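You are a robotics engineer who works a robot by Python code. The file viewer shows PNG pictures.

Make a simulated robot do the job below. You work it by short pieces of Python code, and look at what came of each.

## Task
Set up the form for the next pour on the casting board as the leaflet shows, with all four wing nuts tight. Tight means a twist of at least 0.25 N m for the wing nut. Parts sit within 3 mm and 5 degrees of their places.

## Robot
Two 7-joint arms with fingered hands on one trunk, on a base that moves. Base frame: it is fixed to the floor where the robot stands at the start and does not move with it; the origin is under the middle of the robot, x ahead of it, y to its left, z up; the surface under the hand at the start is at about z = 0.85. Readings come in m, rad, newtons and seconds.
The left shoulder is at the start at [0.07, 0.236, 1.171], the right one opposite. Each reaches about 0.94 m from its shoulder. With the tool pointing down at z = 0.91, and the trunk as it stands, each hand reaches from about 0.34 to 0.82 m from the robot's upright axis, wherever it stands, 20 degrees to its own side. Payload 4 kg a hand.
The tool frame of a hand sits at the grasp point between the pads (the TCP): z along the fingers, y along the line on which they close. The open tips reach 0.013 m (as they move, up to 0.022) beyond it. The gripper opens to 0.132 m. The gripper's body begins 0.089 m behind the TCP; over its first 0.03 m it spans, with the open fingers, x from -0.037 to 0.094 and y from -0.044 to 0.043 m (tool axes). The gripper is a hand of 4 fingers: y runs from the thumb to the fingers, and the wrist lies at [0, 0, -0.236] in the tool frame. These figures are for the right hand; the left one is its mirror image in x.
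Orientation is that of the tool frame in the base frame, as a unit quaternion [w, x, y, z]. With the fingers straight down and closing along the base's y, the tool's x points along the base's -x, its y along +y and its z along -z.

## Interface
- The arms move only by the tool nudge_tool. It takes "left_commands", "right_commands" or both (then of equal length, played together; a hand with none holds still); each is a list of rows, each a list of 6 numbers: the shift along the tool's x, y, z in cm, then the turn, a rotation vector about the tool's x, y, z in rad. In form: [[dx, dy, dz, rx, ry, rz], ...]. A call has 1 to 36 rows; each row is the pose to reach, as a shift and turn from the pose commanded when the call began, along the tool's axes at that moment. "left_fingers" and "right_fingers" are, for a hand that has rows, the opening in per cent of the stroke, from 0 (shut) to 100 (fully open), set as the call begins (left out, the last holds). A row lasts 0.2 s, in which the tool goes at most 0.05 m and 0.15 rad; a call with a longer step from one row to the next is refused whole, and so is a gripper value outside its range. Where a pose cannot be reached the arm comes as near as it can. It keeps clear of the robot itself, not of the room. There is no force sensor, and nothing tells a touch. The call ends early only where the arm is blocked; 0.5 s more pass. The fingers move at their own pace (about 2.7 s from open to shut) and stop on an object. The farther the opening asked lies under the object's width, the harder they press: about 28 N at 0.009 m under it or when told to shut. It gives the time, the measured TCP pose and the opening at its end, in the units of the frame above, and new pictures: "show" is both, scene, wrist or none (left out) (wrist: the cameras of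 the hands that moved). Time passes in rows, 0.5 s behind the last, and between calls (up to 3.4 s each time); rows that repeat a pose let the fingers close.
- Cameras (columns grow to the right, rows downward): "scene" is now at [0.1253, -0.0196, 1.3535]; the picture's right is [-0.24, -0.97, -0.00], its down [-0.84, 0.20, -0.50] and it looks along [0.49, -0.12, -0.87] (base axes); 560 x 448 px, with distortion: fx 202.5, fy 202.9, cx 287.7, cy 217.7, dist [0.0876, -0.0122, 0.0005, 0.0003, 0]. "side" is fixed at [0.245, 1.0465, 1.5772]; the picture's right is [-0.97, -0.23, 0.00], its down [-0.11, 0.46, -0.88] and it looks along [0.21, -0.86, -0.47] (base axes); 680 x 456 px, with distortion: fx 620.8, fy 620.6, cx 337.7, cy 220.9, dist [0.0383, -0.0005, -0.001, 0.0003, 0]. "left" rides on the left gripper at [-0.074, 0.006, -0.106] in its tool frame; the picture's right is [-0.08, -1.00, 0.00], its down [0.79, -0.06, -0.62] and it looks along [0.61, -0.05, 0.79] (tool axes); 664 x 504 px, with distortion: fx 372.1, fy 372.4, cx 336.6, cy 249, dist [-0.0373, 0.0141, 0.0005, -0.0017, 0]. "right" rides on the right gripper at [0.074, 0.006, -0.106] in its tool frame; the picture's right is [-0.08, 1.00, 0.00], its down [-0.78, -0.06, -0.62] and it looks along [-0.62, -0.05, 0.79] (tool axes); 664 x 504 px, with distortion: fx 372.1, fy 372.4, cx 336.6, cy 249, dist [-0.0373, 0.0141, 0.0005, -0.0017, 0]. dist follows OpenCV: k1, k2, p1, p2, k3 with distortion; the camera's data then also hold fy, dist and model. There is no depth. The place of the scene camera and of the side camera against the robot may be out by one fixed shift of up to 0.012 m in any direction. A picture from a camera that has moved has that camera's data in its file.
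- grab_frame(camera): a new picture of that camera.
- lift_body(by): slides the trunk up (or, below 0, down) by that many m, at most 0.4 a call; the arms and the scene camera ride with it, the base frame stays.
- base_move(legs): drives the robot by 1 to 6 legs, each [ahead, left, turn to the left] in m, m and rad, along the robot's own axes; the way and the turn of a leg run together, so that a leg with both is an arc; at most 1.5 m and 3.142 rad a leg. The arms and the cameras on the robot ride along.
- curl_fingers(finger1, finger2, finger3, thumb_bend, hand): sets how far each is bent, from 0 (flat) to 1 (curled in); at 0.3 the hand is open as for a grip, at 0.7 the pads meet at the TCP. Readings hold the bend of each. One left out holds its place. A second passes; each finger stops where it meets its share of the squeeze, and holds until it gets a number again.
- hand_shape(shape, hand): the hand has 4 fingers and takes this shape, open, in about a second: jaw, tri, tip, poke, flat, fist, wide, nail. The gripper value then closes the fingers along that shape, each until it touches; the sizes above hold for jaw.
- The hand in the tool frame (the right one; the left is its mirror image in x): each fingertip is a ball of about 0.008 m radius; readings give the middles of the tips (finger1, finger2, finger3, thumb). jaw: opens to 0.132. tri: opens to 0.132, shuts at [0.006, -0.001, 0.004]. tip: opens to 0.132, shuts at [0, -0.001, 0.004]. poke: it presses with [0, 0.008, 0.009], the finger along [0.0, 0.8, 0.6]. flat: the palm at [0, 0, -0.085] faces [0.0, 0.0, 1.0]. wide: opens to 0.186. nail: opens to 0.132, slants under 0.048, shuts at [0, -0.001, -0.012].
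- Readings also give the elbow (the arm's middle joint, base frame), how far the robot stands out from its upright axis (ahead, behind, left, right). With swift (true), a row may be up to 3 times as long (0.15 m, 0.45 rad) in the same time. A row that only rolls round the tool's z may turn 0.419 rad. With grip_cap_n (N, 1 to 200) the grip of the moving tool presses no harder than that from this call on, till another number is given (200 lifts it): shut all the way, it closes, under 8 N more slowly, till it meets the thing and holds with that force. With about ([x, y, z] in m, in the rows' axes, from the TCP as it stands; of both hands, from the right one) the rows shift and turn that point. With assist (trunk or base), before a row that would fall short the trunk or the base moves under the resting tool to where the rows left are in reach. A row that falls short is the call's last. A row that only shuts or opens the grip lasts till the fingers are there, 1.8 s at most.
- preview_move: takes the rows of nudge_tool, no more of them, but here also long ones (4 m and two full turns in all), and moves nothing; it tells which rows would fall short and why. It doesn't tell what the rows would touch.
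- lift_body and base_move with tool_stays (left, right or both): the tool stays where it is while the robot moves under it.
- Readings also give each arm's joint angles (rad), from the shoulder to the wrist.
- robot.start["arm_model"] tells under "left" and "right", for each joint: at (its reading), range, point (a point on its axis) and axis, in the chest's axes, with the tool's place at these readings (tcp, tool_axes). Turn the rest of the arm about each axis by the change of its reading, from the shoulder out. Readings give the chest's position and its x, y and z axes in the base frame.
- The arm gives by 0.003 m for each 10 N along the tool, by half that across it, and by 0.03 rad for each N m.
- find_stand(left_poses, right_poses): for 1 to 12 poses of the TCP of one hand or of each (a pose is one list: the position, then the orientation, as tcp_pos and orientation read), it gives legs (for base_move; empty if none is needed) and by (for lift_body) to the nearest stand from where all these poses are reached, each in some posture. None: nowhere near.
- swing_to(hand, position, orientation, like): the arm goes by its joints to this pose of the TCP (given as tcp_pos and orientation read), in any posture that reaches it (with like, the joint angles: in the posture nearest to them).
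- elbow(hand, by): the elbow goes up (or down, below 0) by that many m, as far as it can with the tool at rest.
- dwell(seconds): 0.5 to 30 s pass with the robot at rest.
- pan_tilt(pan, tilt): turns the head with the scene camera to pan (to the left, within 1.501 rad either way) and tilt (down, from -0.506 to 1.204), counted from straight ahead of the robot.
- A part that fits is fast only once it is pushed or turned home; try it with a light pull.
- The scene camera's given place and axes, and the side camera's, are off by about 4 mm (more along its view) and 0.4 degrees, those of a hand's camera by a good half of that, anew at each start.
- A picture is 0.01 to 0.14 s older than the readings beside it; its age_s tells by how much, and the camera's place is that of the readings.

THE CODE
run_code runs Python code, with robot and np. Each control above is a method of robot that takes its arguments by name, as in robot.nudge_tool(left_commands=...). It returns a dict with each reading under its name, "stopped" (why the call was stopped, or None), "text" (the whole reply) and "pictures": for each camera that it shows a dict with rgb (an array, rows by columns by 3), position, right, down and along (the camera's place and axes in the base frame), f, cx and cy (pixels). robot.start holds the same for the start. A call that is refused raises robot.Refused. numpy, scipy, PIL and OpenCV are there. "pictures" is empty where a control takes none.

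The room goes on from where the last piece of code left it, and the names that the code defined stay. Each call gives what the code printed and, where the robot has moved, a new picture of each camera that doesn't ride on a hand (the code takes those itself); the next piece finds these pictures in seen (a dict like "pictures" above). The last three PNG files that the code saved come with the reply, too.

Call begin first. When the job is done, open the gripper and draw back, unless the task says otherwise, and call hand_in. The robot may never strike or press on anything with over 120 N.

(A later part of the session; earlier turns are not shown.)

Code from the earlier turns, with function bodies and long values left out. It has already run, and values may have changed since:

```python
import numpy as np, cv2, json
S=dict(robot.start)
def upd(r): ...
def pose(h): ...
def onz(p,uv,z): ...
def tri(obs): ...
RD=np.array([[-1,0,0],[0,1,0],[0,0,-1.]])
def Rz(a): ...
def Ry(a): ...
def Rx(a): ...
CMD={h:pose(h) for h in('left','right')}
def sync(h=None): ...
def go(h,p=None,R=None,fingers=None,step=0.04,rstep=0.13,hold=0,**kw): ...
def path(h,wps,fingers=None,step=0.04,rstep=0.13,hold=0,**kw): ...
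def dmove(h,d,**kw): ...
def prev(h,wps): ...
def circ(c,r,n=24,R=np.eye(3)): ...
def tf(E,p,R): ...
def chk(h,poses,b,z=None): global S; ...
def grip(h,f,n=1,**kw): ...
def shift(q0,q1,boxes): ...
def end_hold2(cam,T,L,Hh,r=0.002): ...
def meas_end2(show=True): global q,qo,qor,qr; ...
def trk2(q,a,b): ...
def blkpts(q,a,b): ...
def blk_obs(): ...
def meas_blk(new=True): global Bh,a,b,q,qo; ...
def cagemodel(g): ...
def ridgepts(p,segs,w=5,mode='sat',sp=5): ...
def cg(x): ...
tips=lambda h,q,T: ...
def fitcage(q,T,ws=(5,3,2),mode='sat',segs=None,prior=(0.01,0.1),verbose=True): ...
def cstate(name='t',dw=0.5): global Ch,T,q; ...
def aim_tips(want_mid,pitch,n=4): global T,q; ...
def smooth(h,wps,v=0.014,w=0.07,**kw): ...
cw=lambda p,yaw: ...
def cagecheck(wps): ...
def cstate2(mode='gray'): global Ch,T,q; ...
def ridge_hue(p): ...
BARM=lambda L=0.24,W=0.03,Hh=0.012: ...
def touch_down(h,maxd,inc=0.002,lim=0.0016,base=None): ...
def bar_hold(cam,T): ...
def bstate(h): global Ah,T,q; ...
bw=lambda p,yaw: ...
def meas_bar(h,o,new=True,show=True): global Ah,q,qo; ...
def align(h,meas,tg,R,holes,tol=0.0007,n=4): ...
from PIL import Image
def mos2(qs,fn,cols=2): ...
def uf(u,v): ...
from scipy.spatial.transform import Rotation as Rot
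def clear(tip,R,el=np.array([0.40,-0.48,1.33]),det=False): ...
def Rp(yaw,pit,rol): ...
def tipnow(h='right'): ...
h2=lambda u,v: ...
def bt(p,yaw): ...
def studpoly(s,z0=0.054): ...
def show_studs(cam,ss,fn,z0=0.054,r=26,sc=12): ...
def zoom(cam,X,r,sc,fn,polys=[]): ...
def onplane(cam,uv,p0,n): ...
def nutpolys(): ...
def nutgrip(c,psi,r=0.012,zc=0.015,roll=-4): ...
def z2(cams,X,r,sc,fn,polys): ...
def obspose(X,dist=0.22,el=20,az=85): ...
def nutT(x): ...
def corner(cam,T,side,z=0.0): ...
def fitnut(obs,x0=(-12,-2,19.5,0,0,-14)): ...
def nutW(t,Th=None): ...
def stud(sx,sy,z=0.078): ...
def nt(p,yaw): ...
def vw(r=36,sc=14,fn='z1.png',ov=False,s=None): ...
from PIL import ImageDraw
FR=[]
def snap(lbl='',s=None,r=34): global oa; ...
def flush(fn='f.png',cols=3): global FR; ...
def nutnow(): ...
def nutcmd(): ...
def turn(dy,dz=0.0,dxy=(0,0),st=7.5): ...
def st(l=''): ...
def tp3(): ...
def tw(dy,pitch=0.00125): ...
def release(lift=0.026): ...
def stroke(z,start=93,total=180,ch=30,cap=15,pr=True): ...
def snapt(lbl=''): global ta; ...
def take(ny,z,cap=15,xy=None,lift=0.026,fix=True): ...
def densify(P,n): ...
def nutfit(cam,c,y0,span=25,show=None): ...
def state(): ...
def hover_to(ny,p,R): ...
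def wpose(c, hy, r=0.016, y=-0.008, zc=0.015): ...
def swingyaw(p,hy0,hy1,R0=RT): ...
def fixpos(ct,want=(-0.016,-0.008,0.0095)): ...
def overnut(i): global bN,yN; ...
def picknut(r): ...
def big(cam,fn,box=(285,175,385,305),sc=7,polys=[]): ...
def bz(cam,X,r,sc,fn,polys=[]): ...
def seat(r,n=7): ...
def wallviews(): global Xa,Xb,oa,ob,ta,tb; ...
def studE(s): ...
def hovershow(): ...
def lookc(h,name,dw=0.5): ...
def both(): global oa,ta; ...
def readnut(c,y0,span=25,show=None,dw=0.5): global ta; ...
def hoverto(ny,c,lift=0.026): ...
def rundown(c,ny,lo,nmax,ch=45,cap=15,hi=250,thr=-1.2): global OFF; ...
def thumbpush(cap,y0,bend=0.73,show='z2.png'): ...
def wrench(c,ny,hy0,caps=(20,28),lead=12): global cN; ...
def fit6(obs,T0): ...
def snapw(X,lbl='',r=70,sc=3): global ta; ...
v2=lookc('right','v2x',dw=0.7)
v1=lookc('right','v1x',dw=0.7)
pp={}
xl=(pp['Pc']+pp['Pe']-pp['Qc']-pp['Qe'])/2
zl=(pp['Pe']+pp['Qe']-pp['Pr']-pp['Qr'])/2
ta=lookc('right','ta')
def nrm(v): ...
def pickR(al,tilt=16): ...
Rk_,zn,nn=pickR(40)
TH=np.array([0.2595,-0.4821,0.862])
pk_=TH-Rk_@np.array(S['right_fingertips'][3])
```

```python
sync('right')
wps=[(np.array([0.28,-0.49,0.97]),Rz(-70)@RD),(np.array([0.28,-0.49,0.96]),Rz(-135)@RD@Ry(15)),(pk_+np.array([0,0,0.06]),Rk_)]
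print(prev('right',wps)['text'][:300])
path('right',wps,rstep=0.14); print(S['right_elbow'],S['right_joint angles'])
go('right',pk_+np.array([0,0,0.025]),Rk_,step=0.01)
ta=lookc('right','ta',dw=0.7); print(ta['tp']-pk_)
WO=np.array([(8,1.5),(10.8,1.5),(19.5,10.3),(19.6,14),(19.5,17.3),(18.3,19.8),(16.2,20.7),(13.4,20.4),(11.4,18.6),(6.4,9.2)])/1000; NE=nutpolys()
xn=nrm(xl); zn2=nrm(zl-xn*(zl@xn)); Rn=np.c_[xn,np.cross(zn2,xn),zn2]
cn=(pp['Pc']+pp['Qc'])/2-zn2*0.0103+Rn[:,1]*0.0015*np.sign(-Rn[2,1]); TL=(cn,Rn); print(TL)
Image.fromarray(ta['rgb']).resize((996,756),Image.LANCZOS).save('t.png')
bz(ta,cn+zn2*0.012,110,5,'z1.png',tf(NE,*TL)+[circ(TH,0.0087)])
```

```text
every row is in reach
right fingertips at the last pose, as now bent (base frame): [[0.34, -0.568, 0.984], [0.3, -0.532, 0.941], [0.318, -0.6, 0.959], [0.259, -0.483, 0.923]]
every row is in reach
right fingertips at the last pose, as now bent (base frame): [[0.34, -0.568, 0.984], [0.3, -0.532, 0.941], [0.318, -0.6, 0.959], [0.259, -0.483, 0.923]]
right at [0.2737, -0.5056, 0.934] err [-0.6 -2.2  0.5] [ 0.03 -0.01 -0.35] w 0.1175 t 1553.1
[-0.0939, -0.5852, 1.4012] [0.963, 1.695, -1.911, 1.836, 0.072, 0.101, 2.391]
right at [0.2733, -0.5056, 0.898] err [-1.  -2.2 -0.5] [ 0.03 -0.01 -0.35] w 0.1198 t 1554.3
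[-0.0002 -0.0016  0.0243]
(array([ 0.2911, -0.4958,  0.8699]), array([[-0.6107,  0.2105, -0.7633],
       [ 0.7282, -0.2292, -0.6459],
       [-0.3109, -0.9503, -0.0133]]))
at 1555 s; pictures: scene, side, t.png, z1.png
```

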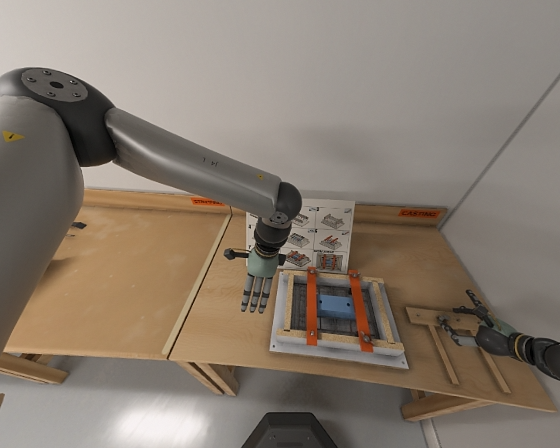

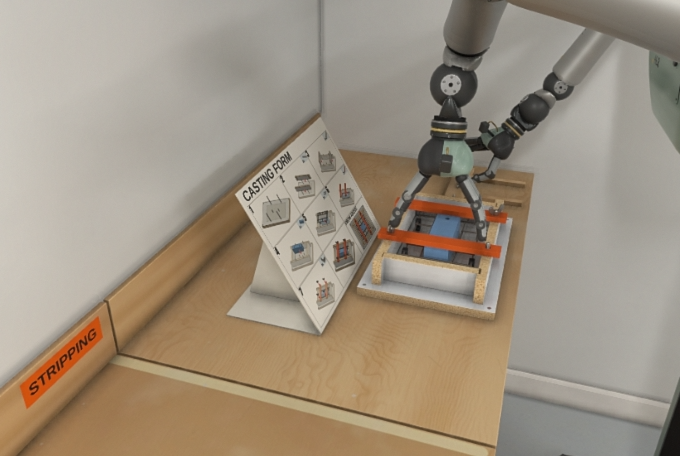

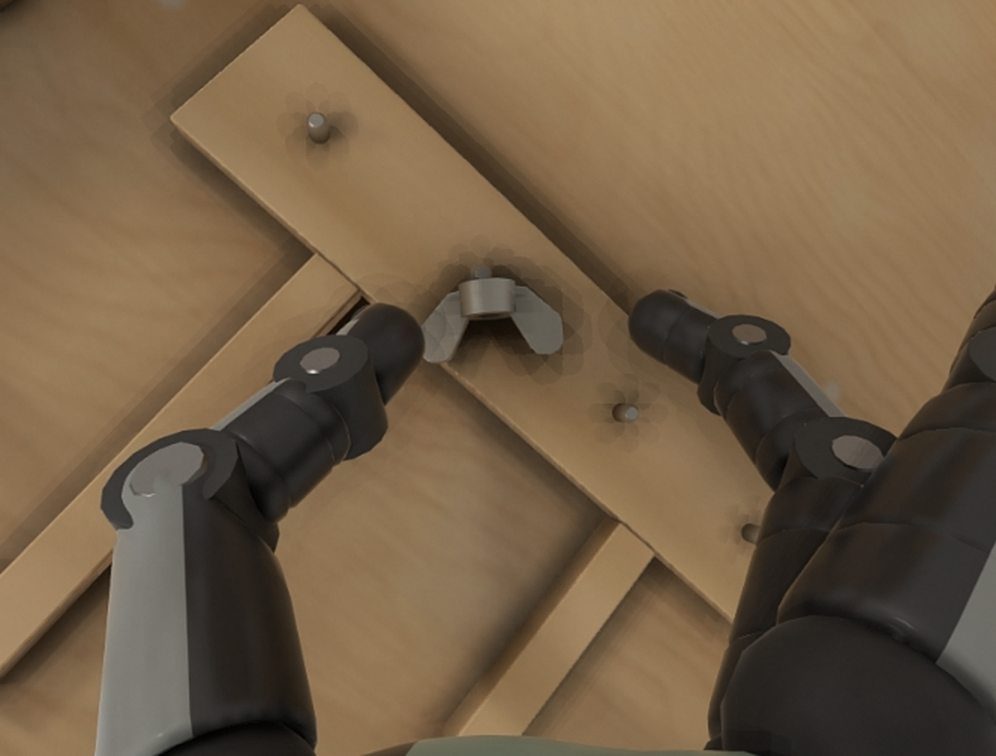

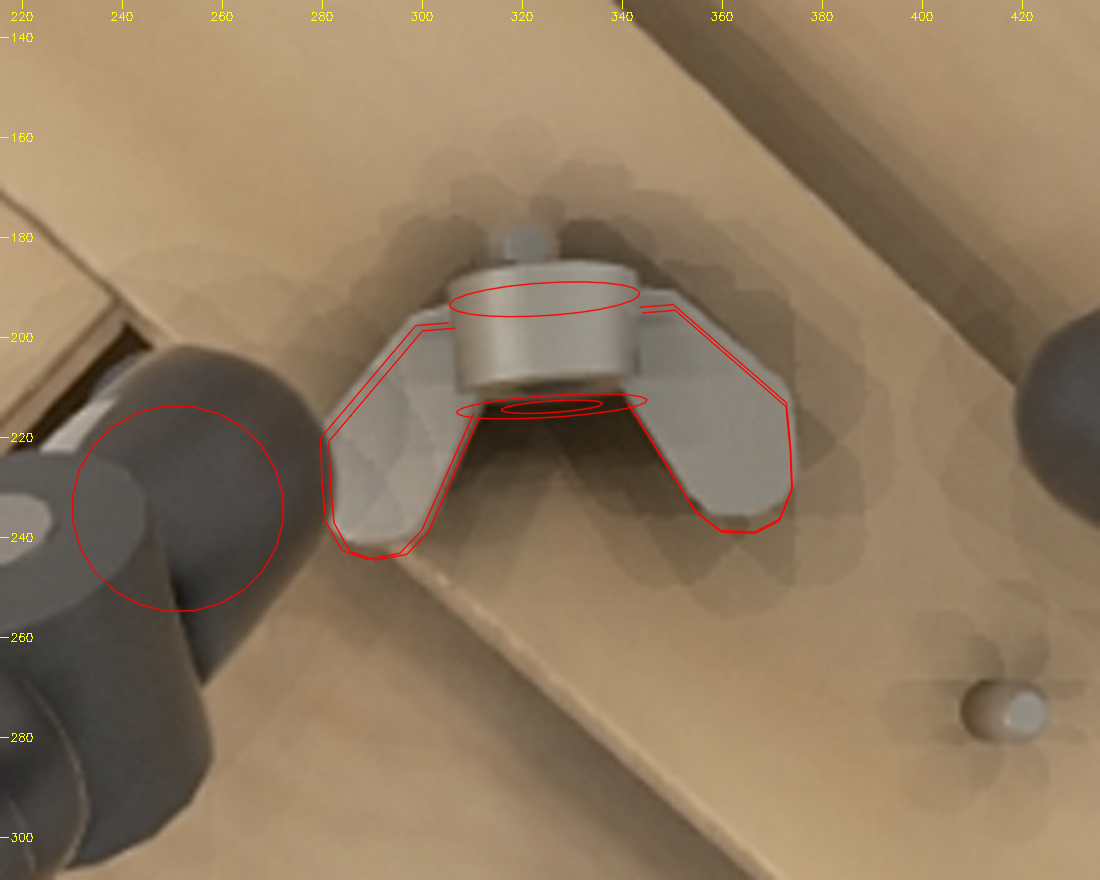

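```python
TH2=TH+np.array([0.0006,0.0016,0]); pk2=pk_+np.array([0.0006,0.0016,0])
dmove('right',pk2+np.array([0,0,0.010])-ta['tp'],step=0.005,verbose=False)
Xn=cn+zn2*0.012
snapw(Xn,'10',r=110,sc=3); print(ta['tp']-pk2)
dmove('right',pk2+np.array([0,0,0.003])-ta['tp'],step=0.003,verbose=False)
snapw(Xn,'3',r=110,sc=3); print(ta['tp']-pk2,S['right_fingertips'])
flush('g.png')
```

```text
[-0.0007  0.001   0.0126]
[ 0.0002 -0.0013  0.0027] [[0.0232, 0.104, -0.0135], [0.0002, 0.0379, 0.0046], [-0.0231, 0.1042, -0.0146], [-0.0007, -0.028, 0.0045]]
at 1558 s; pictures: scene, side, g.png
```

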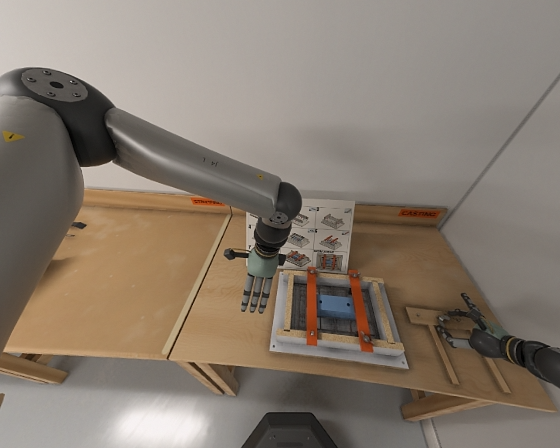

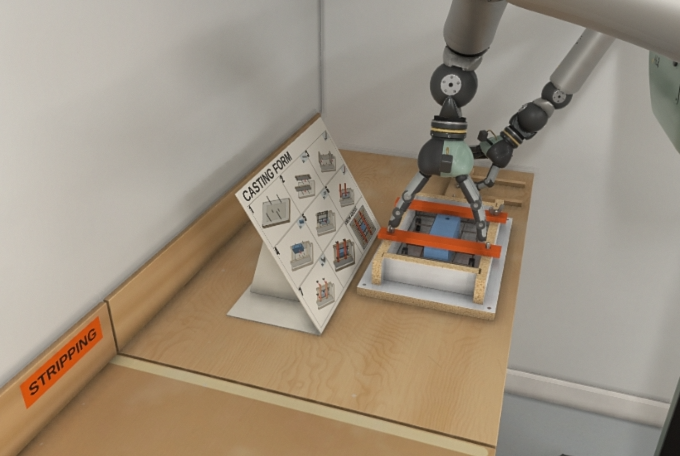

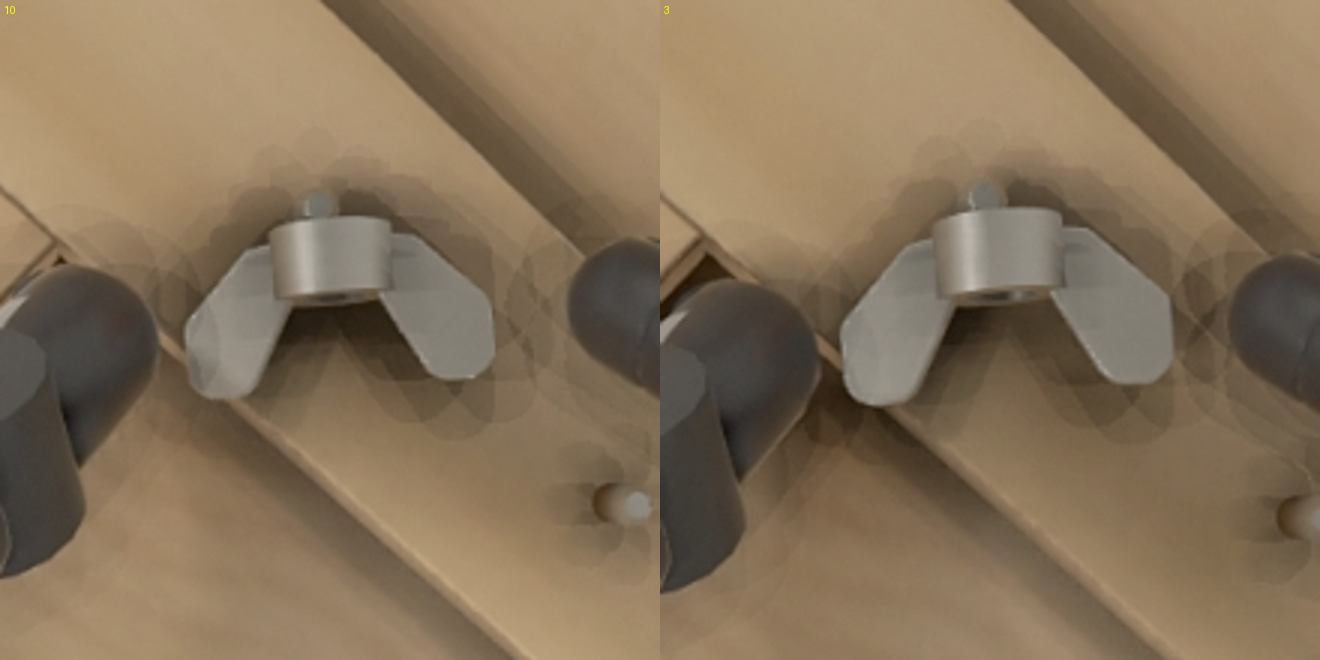

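```python
dmove('right',[-0.0017,0.0016,0],verbose=False)
snapw(Xn,'a',r=110,sc=3); print(ta['tp']-pk2)
dmove('right',[0,0,pk2[2]-ta['tp'][2]],verbose=False)
snapw(Xn,'b',r=110,sc=3); print(ta['tp']-pk2,S['right_fingertips'])
print('balls',ta['tp']+ta['tR']@np.array(S['right_fingertips'][3]),ta['tp']+ta['tR']@np.array(S['right_fingertips'][1]))
flush('g.png')
```

```text
[-0.0017  0.0005  0.0018]
[-0.0021 -0.     -0.0005] [[0.0232, 0.104, -0.0135], [0.0002, 0.0379, 0.0046], [-0.0231, 0.1042, -0.0146], [-0.0007, -0.028, 0.0045]]
balls [ 0.2581 -0.4804  0.8615] [ 0.299  -0.5287  0.8801]
at 1560 s; pictures: scene, side, g.png
```

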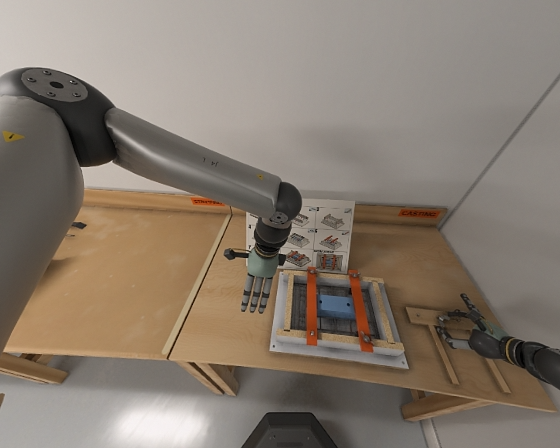

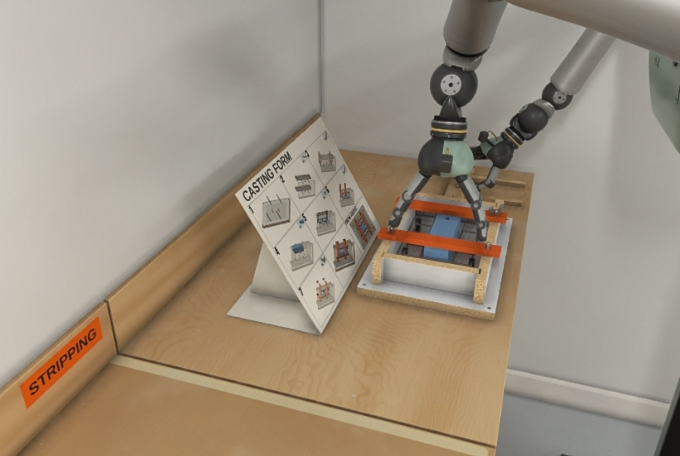

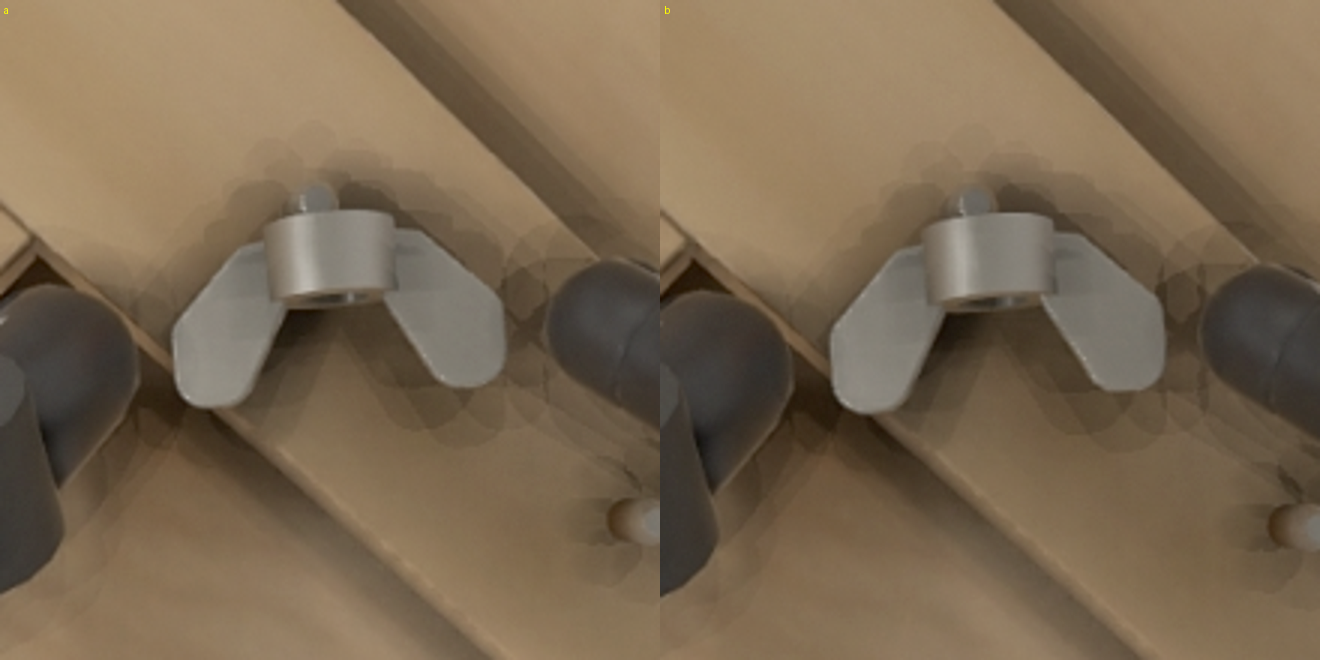

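```python
upd(robot.curl_fingers(finger2=0.56,hand='right')); snapw(Xn,'0.56',r=110,sc=3); print(S['right_fingertips'],S['right_bend'])
upd(robot.curl_fingers(finger2=0.578,hand='right')); snapw(Xn,'0.578',r=110,sc=3); print(S['right_fingertips'],S['right_bend'])
flush('g.png')
```

```text
[[0.0232, 0.104, -0.0135], [-0.0005, 0.0326, 0.0048], [-0.0231, 0.1042, -0.0146], [-0.0007, -0.028, 0.0045]] [0.0, 0.55, 0.0, 0.59]
[[0.0232, 0.104, -0.0135], [0.0001, 0.0299, 0.0045], [-0.0231, 0.1042, -0.0146], [0.0007, -0.0287, 0.0026]] [0.0, 0.57, 0.0, 0.59]
at 1563 s; pictures: scene, side, g.png
```

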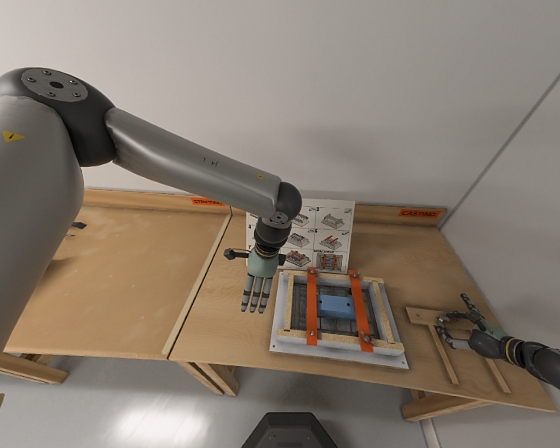

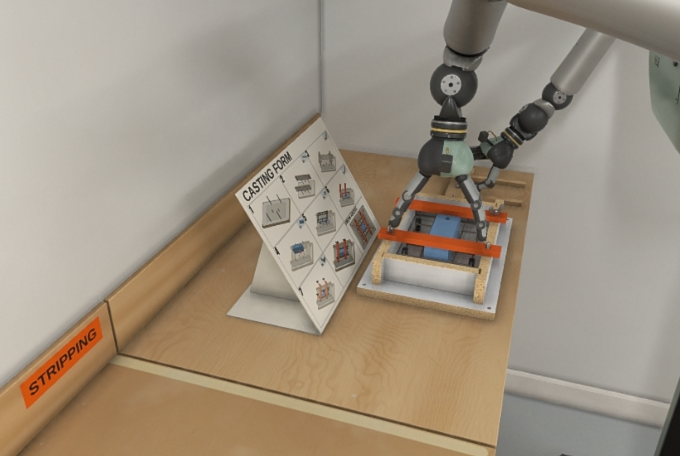

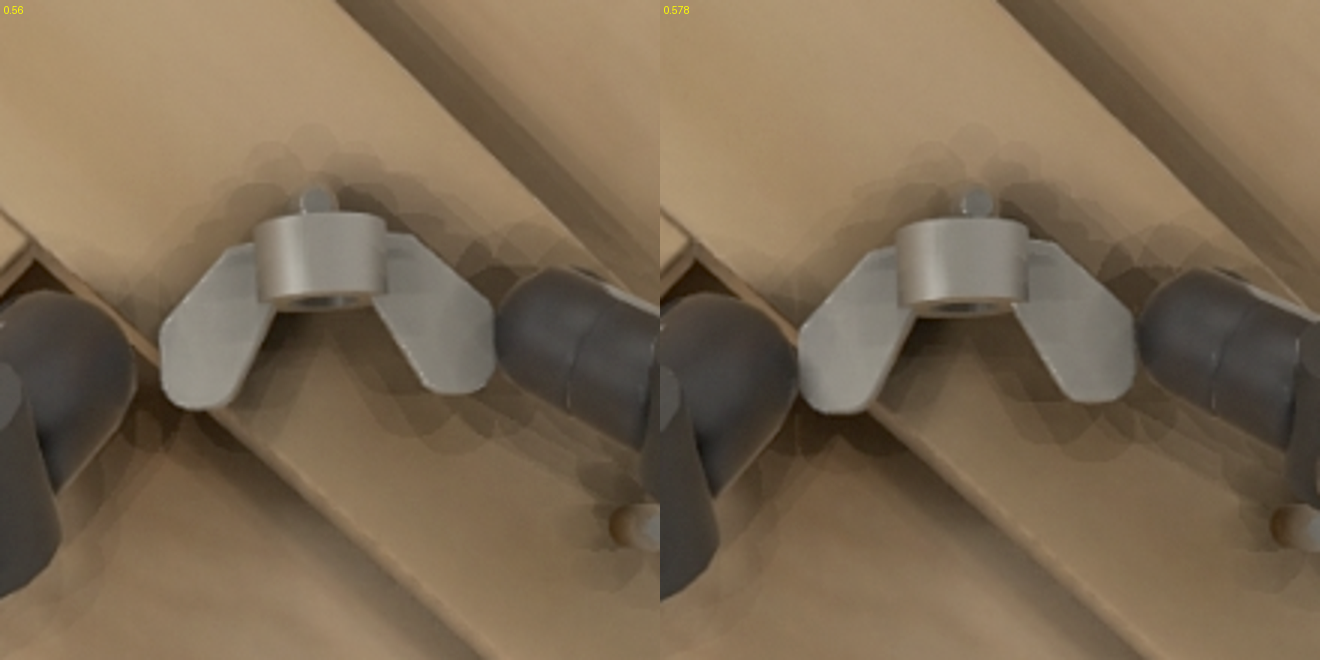

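```python
def snapc(lbl='',r=110,sc=2):
    global ta
    ta=lookc('right','ta'); u0,v0=332,215
    im=Image.fromarray(ta['rgb']).crop((u0-r,v0-70,u0+r,v0+70)).resize((2*r*3,140*3),Image.BICUBIC).point(lambda x:min(255,int(255*(x/255)**0.75*1.1)))
    ImageDraw.Draw(im).text((4,4),lbl,fill=(255,255,0)); FR.append(im)
upd(robot.curl_fingers(finger2=0.615,hand='right')); upd(robot.dwell(seconds=1)); snapc('sq'); print(S['right_fingertips'],S['right_bend'])
dmove('right',[-0.0005,0,0.004],step=0.002,verbose=False); snapc('4'); print(S['right_fingertips'],ta['tp']-pk2)
dmove('right',[0,0,0.008],step=0.002,verbose=False); snapc('12'); print(S['right_fingertips'],ta['tp']-pk2)
flush('g.png',cols=2)
```

```text
[[0.0232, 0.104, -0.0135], [0.0004, 0.0253, 0.0058], [-0.0231, 0.1042, -0.0146], [0.0008, -0.0276, 0.0037]] [0.0, 0.59, 0.0, 0.58]
[[0.0232, 0.104, -0.0135], [0.0004, 0.0253, 0.0058], [-0.0231, 0.1042, -0.0146], [0.0008, -0.0276, 0.0037]] [-0.002  -0.0006  0.0041]
[[0.0232, 0.104, -0.0135], [0.0004, 0.0253, 0.0058], [-0.0231, 0.1042, -0.0146], [0.0008, -0.0276, 0.0037]] [-0.0034  0.0011  0.0117]
at 1569 s; pictures: scene, side, g.png
```

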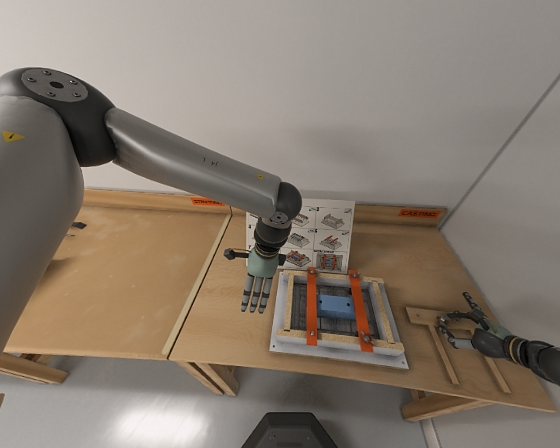

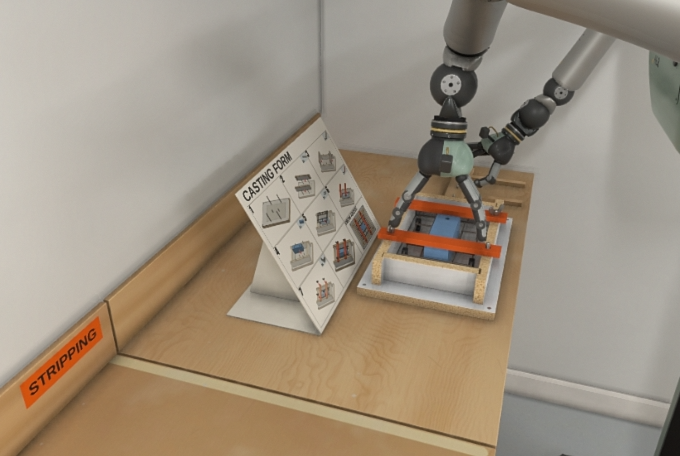

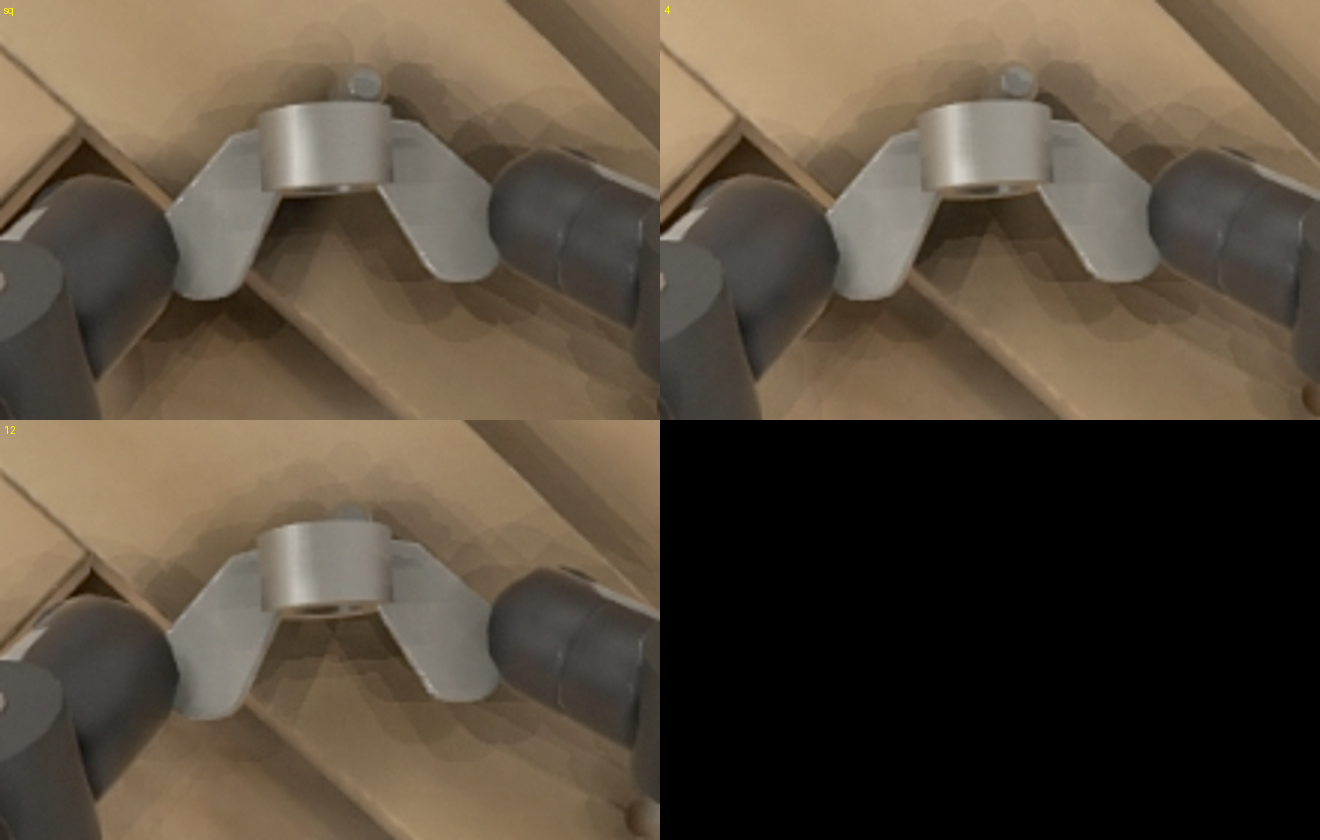

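```python
p0,R0=CMD['right']
Rf=Rz(50)@RD@Ry(-50)
Rm=Rz(22)@RD@Ry(-47)
rv=Rot.from_matrix(R0.T@Rm).as_rotvec(); print(np.degrees(rv))
pm=np.array([0.286,-0.518,0.905])
wps=[(pm,R0)]+[(pm,R0@Rz(-a)) for a in (50,100,140)]+[(pm,Rm),(np.array([0.288,-0.525,0.90]),Rf)]
print(prev('right',wps)['text'][:300])
path('right',wps,step=0.008,rstep=0.11); print(S['right_elbow'],S['right_joint angles'],S['right_fingertips'])
ta=lookc('right','ta',dw=0.7)
Image.fromarray(ta['rgb'][::-1,::-1]).resize((1328,1008),Image.LANCZOS).save('t.png')
```

```text
[  -6.0635   -1.0903 -155.9972]
every row is in reach
right fingertips at the last pose, as now bent (base frame): [[0.191, -0.479, 0.892], [0.271, -0.507, 0.897], [0.21, -0.456, 0.927], [0.31, -0.543, 0.899]]
every row is in reach
right fingertips at the last pose, as now bent (base frame): [[0.191, -0.479, 0.892], [0.271, -0.507, 0.897], [0.21, -0.456, 0.927], [0.31, -0.543, 0.899]]
right at [0.2871, -0.5273, 0.9003] err [-0.9 -2.3  0.3] [-0.1   0.04 -0.33] w 0.1197 t 1576.8
[-0.0314, -0.5767, 1.3441] [0.794, 1.452, -1.806, 1.3, 0.141, 0.771, -0.583] [[0.0232, 0.104, -0.0135], [0.0004, 0.0253, 0.0058], [-0.0231, 0.1042, -0.0146], [0.0008, -0.0276, 0.0037]]
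at 1578 s; pictures: scene, side, t.png
```

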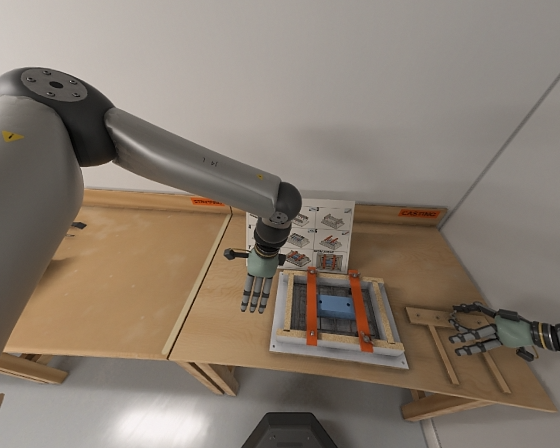

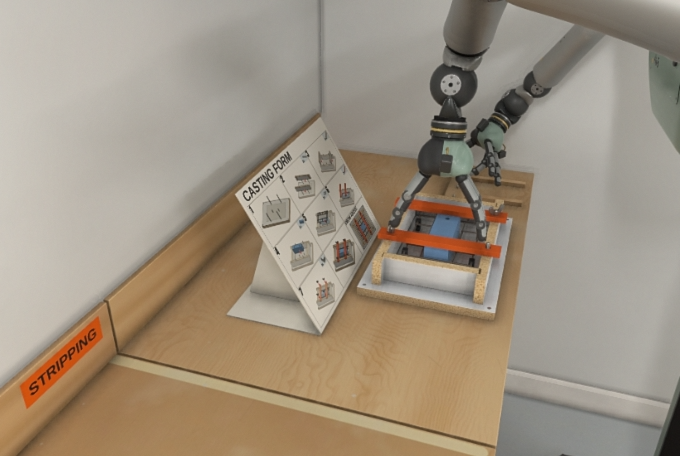

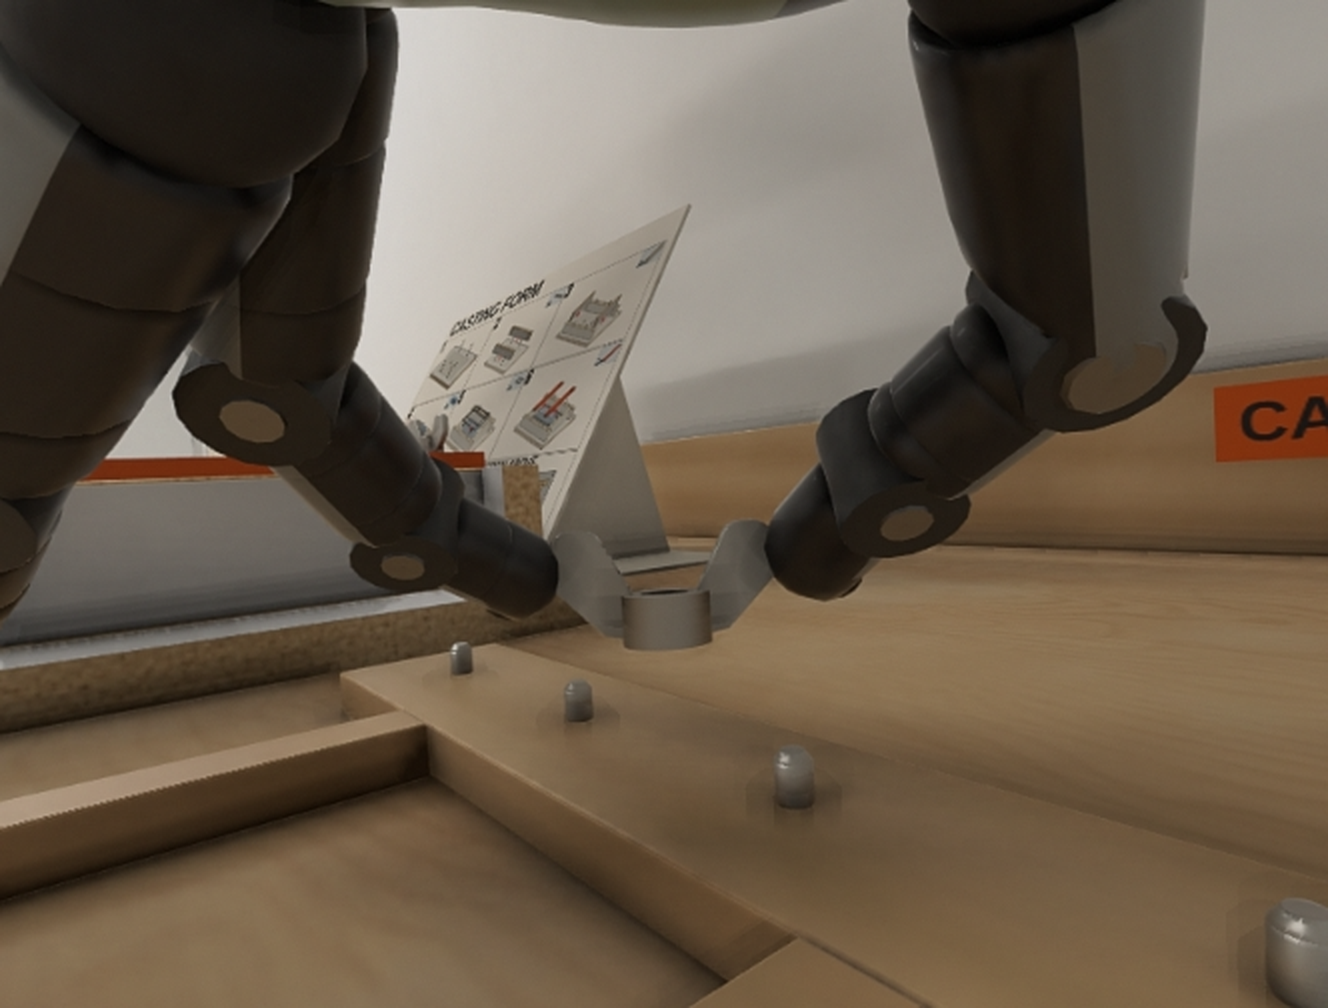

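```python
def nb():
    uv=(663-(667-0.5)/2,503-(645-0.5)/2)
    pin=ta['tp']+ta['tR']@np.array([0,0,0.005]); n=ta['tR'][:,2].copy(); n[2]=0; n=nrm(n)
    return onplane(ta,uv,pin,n)
print(nb())
def snapu(lbl=''):
    global ta
    ta=lookc('right','ta')
    im=Image.fromarray(ta['rgb']).crop((222,130,442,270)).resize((660,420),Image.BICUBIC).rotate(180).point(lambda x:min(255,int(255*(x/255)**0.7*1.1)))
    ImageDraw.Draw(im).text((4,4),lbl,fill=(255,255,0)); FR.append(im)
tgt=np.array([0.2915,-0.523,0.862])
dmove('right',tgt+np.array([0,0,0.006])-nb(),step=0.004,verbose=False); snapu('6'); print(nb())
dmove('right',[0,0,0.862+0.002-nb()[2]],step=0.002,verbose=False); snapu('2'); print(nb())
dmove('right',[0,0,0.862-0.0003-nb()[2]],step=0.002,verbose=False); snapu('0'); print(nb(),S['right_fingertips'])
flush('g.png',cols=2)
```

```text
[ 0.2906 -0.5235  0.8817]
[ 0.2913 -0.5222  0.8677]
[ 0.2913 -0.5232  0.864 ]
[ 0.2905 -0.5233  0.8615] [[0.0232, 0.104, -0.0135], [0.0004, 0.0253, 0.0058], [-0.0231, 0.1042, -0.0146], [0.0008, -0.0276, 0.0037]]
at 1582 s; pictures: scene, side, g.png
```

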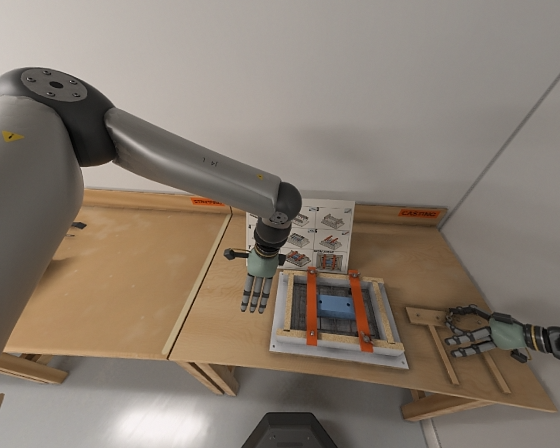

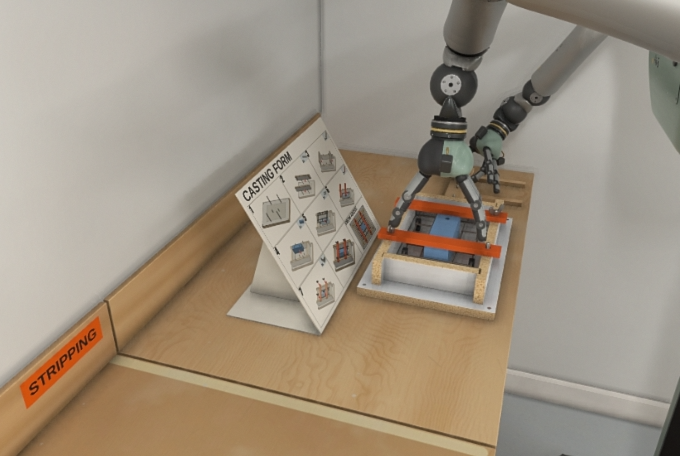

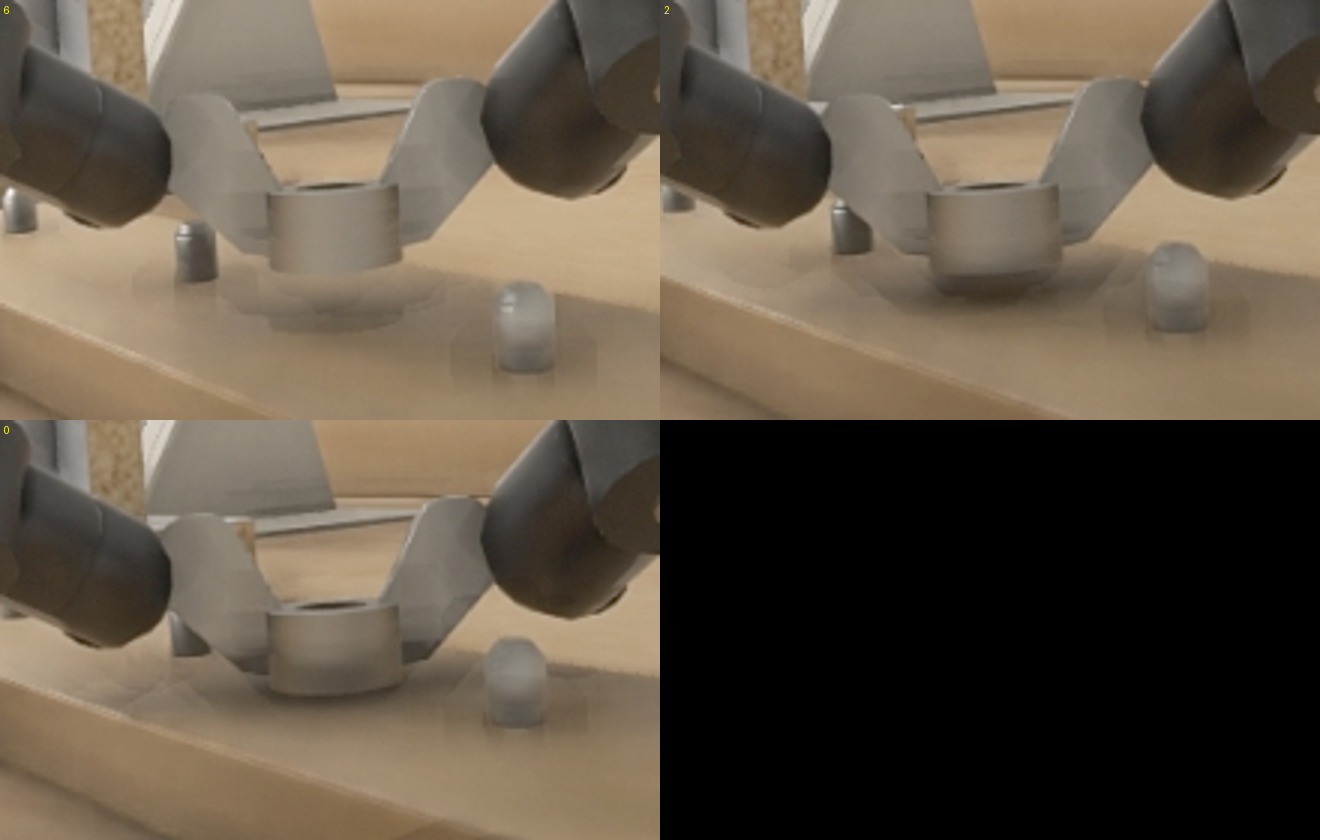

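```python
dmove('right',[0,0,-0.0005],verbose=False)
upd(robot.curl_fingers(finger2=0.53,thumb_bend=0.53,hand='right')); snapu('open'); print(S['right_fingertips'])
dmove('right',[0,0,0.015],step=0.004,verbose=False); snapu('up')
flush('g.png',cols=2)
```

```text
[[0.0232, 0.104, -0.0135], [-0.0009, 0.0366, 0.0052], [-0.0231, 0.1042, -0.0146], [-0.0001, -0.0371, 0.0041]]
at 1585 s; pictures: scene, side, g.png
```

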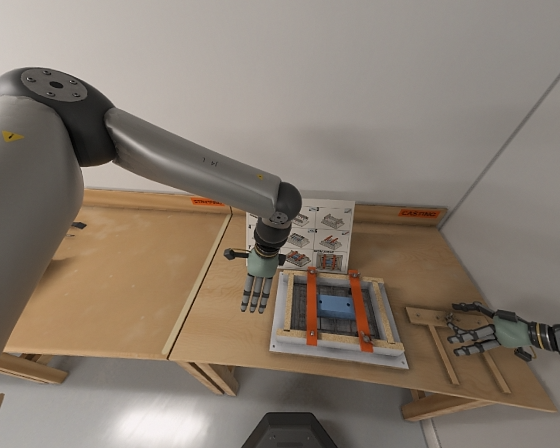

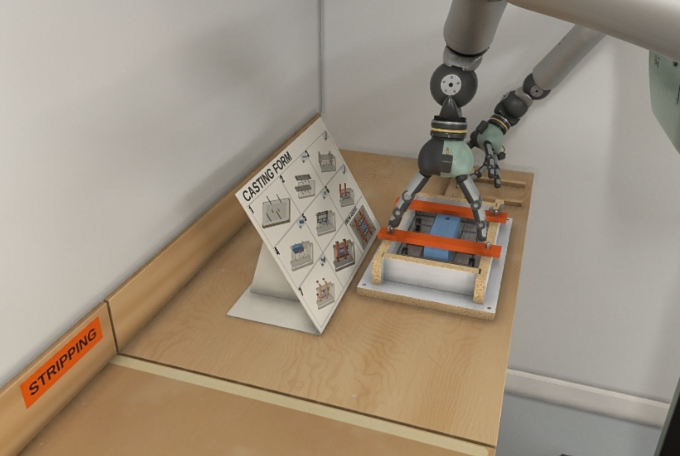

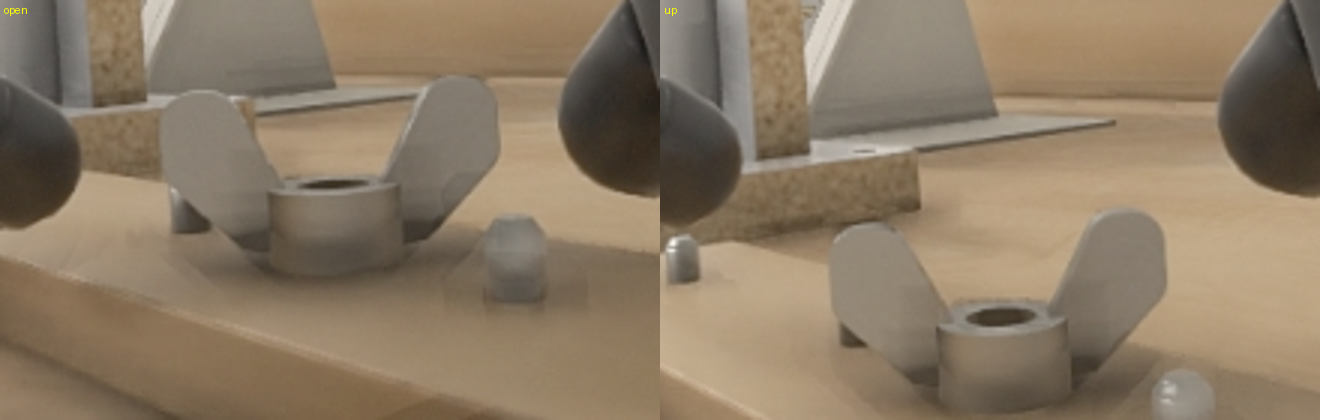

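```python
dmove('right',[0,0,0.04],step=0.01,verbose=False)
path('right',[(np.array([0.285,-0.515,0.96]),Rz(20)@RD@Ry(-20)),(np.array([0.28,-0.514,0.95]),Rz(-40)@RD@Rx(-5))],rstep=0.14)
upd(robot.hand_shape(shape='tip',hand='right'))
upd(robot.nudge_tool(right_commands=[[0]*6]*2,right_fingers=9,grip_cap_n=15)); upd(robot.dwell(seconds=1)); print(S['right_fingertips'])
sync('right')
bN=np.array([0.291,-0.523,0.8625]); yN=-40
pg,Rg=nutgrip(bN,yN,r=0.0135,zc=0.0145,roll=-5)
go('right',pg+np.array([0,0,0.03]),Rg,step=0.012)
r=readnut(bN,yN,span=14,show='z1.png'); print(r,S['right_elbow'])
Image.fromarray(ta['rgb']).save('t.png')
```

```text
right at [0.2776, -0.5155, 0.9488] err [-2.4 -1.5 -1.2] [-0.2   0.09 -0.54] w 0.1296 t 1589.9
[[0.0236, 0.102, -0.0117], [-0.0002, 0.0136, 0.0041], [-0.0238, 0.1024, -0.0119], [-0.0007, -0.0151, 0.0034]]
right at [0.2856, -0.513, 0.9135] err [4.4 0.6 1.8] [-0.11  0.02  0.19] w 0.0111 t 1596.5
(array([ 0.2914, -0.5229,  0.8625]), np.float64(-41.25706040540511), np.float64(4.158395257566626), array([-0.0111, -0.0066,  0.0413])) [0.011, -0.5681, 1.3551]
at 1597 s; pictures: scene, side, z1.png, t.png
```

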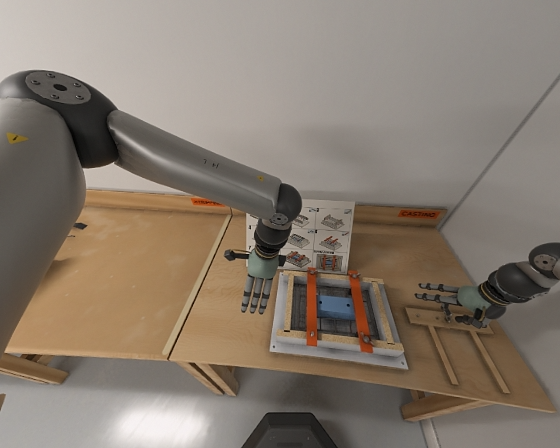

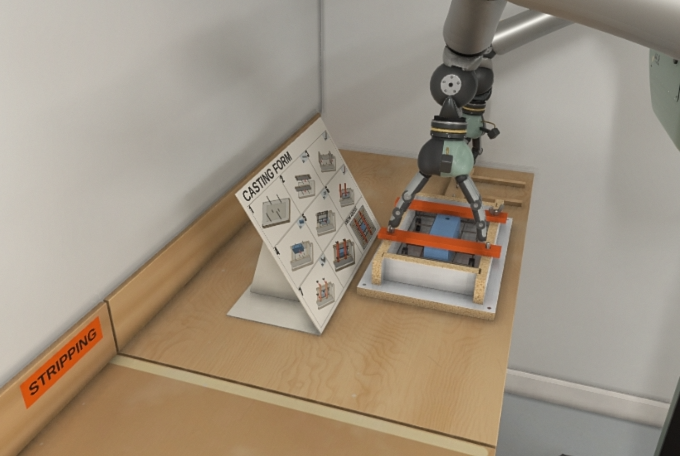

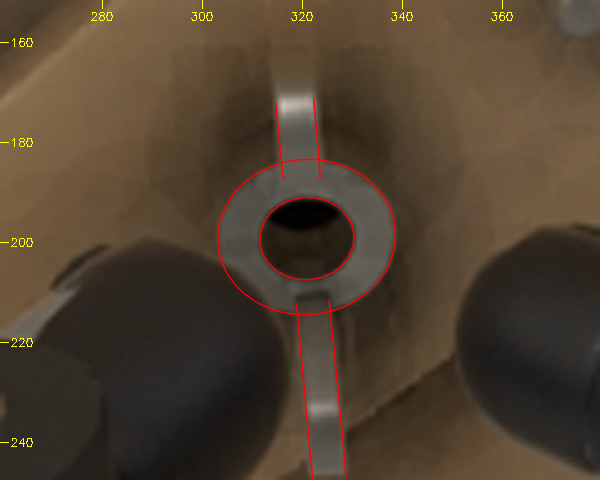

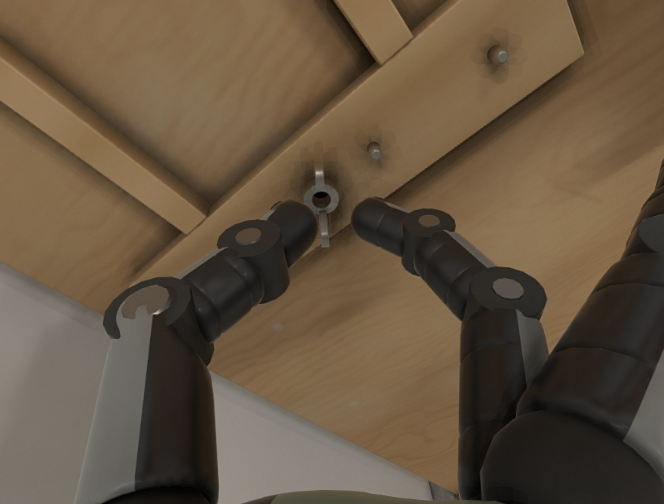

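```python
bN=r[0].copy(); yN=r[1]
WANT=np.array([-0.0137,-0.0008,0.0095])
up=pose('right')[1].T@np.array([0,0,-0.017])
fixpos(r[3],WANT+up)
r=readnut(bN,yN,span=10); print(np.round((r[3]-WANT-up)*1000,1))
ok=seat(r); print(ok)
snapt('pre')
if ok:
    grip('right',0,n=2,grip_cap_n=15); snapt('grip')
    dmove('right',[0,0,0.004],step=0.002,verbose=False); snapt('4mm'); print(S['right_fingertips'])
flush('g.png')
```

```text
[-0.9  1.1  0. ]
  in tool [-12.    0.   10.8] -41.6 [ 0.2804 -0.5155  0.882 ]
  in tool [-14.6  -0.2  10.8] -41.5 [ 0.2792 -0.5138  0.8829]
True
grip None 0.0007 [0.15, 0.71, 0.13, 0.7] [[22.8, 88.1, -2.0], [0.9, 6.6, 5.3], [-23.2, 90.9, -2.2], [0.3, -8.3, 3.2]] (array([ 1.2, -0.5,  1.8]), array([-0.11,  0.02,  0.19]))
[[0.0236, 0.0781, 0.0037], [0.0009, 0.0066, 0.0053], [-0.023, 0.0784, 0.0037], [0.0003, -0.0083, 0.0032]]
at 1605 s; pictures: scene, side, g.png
```

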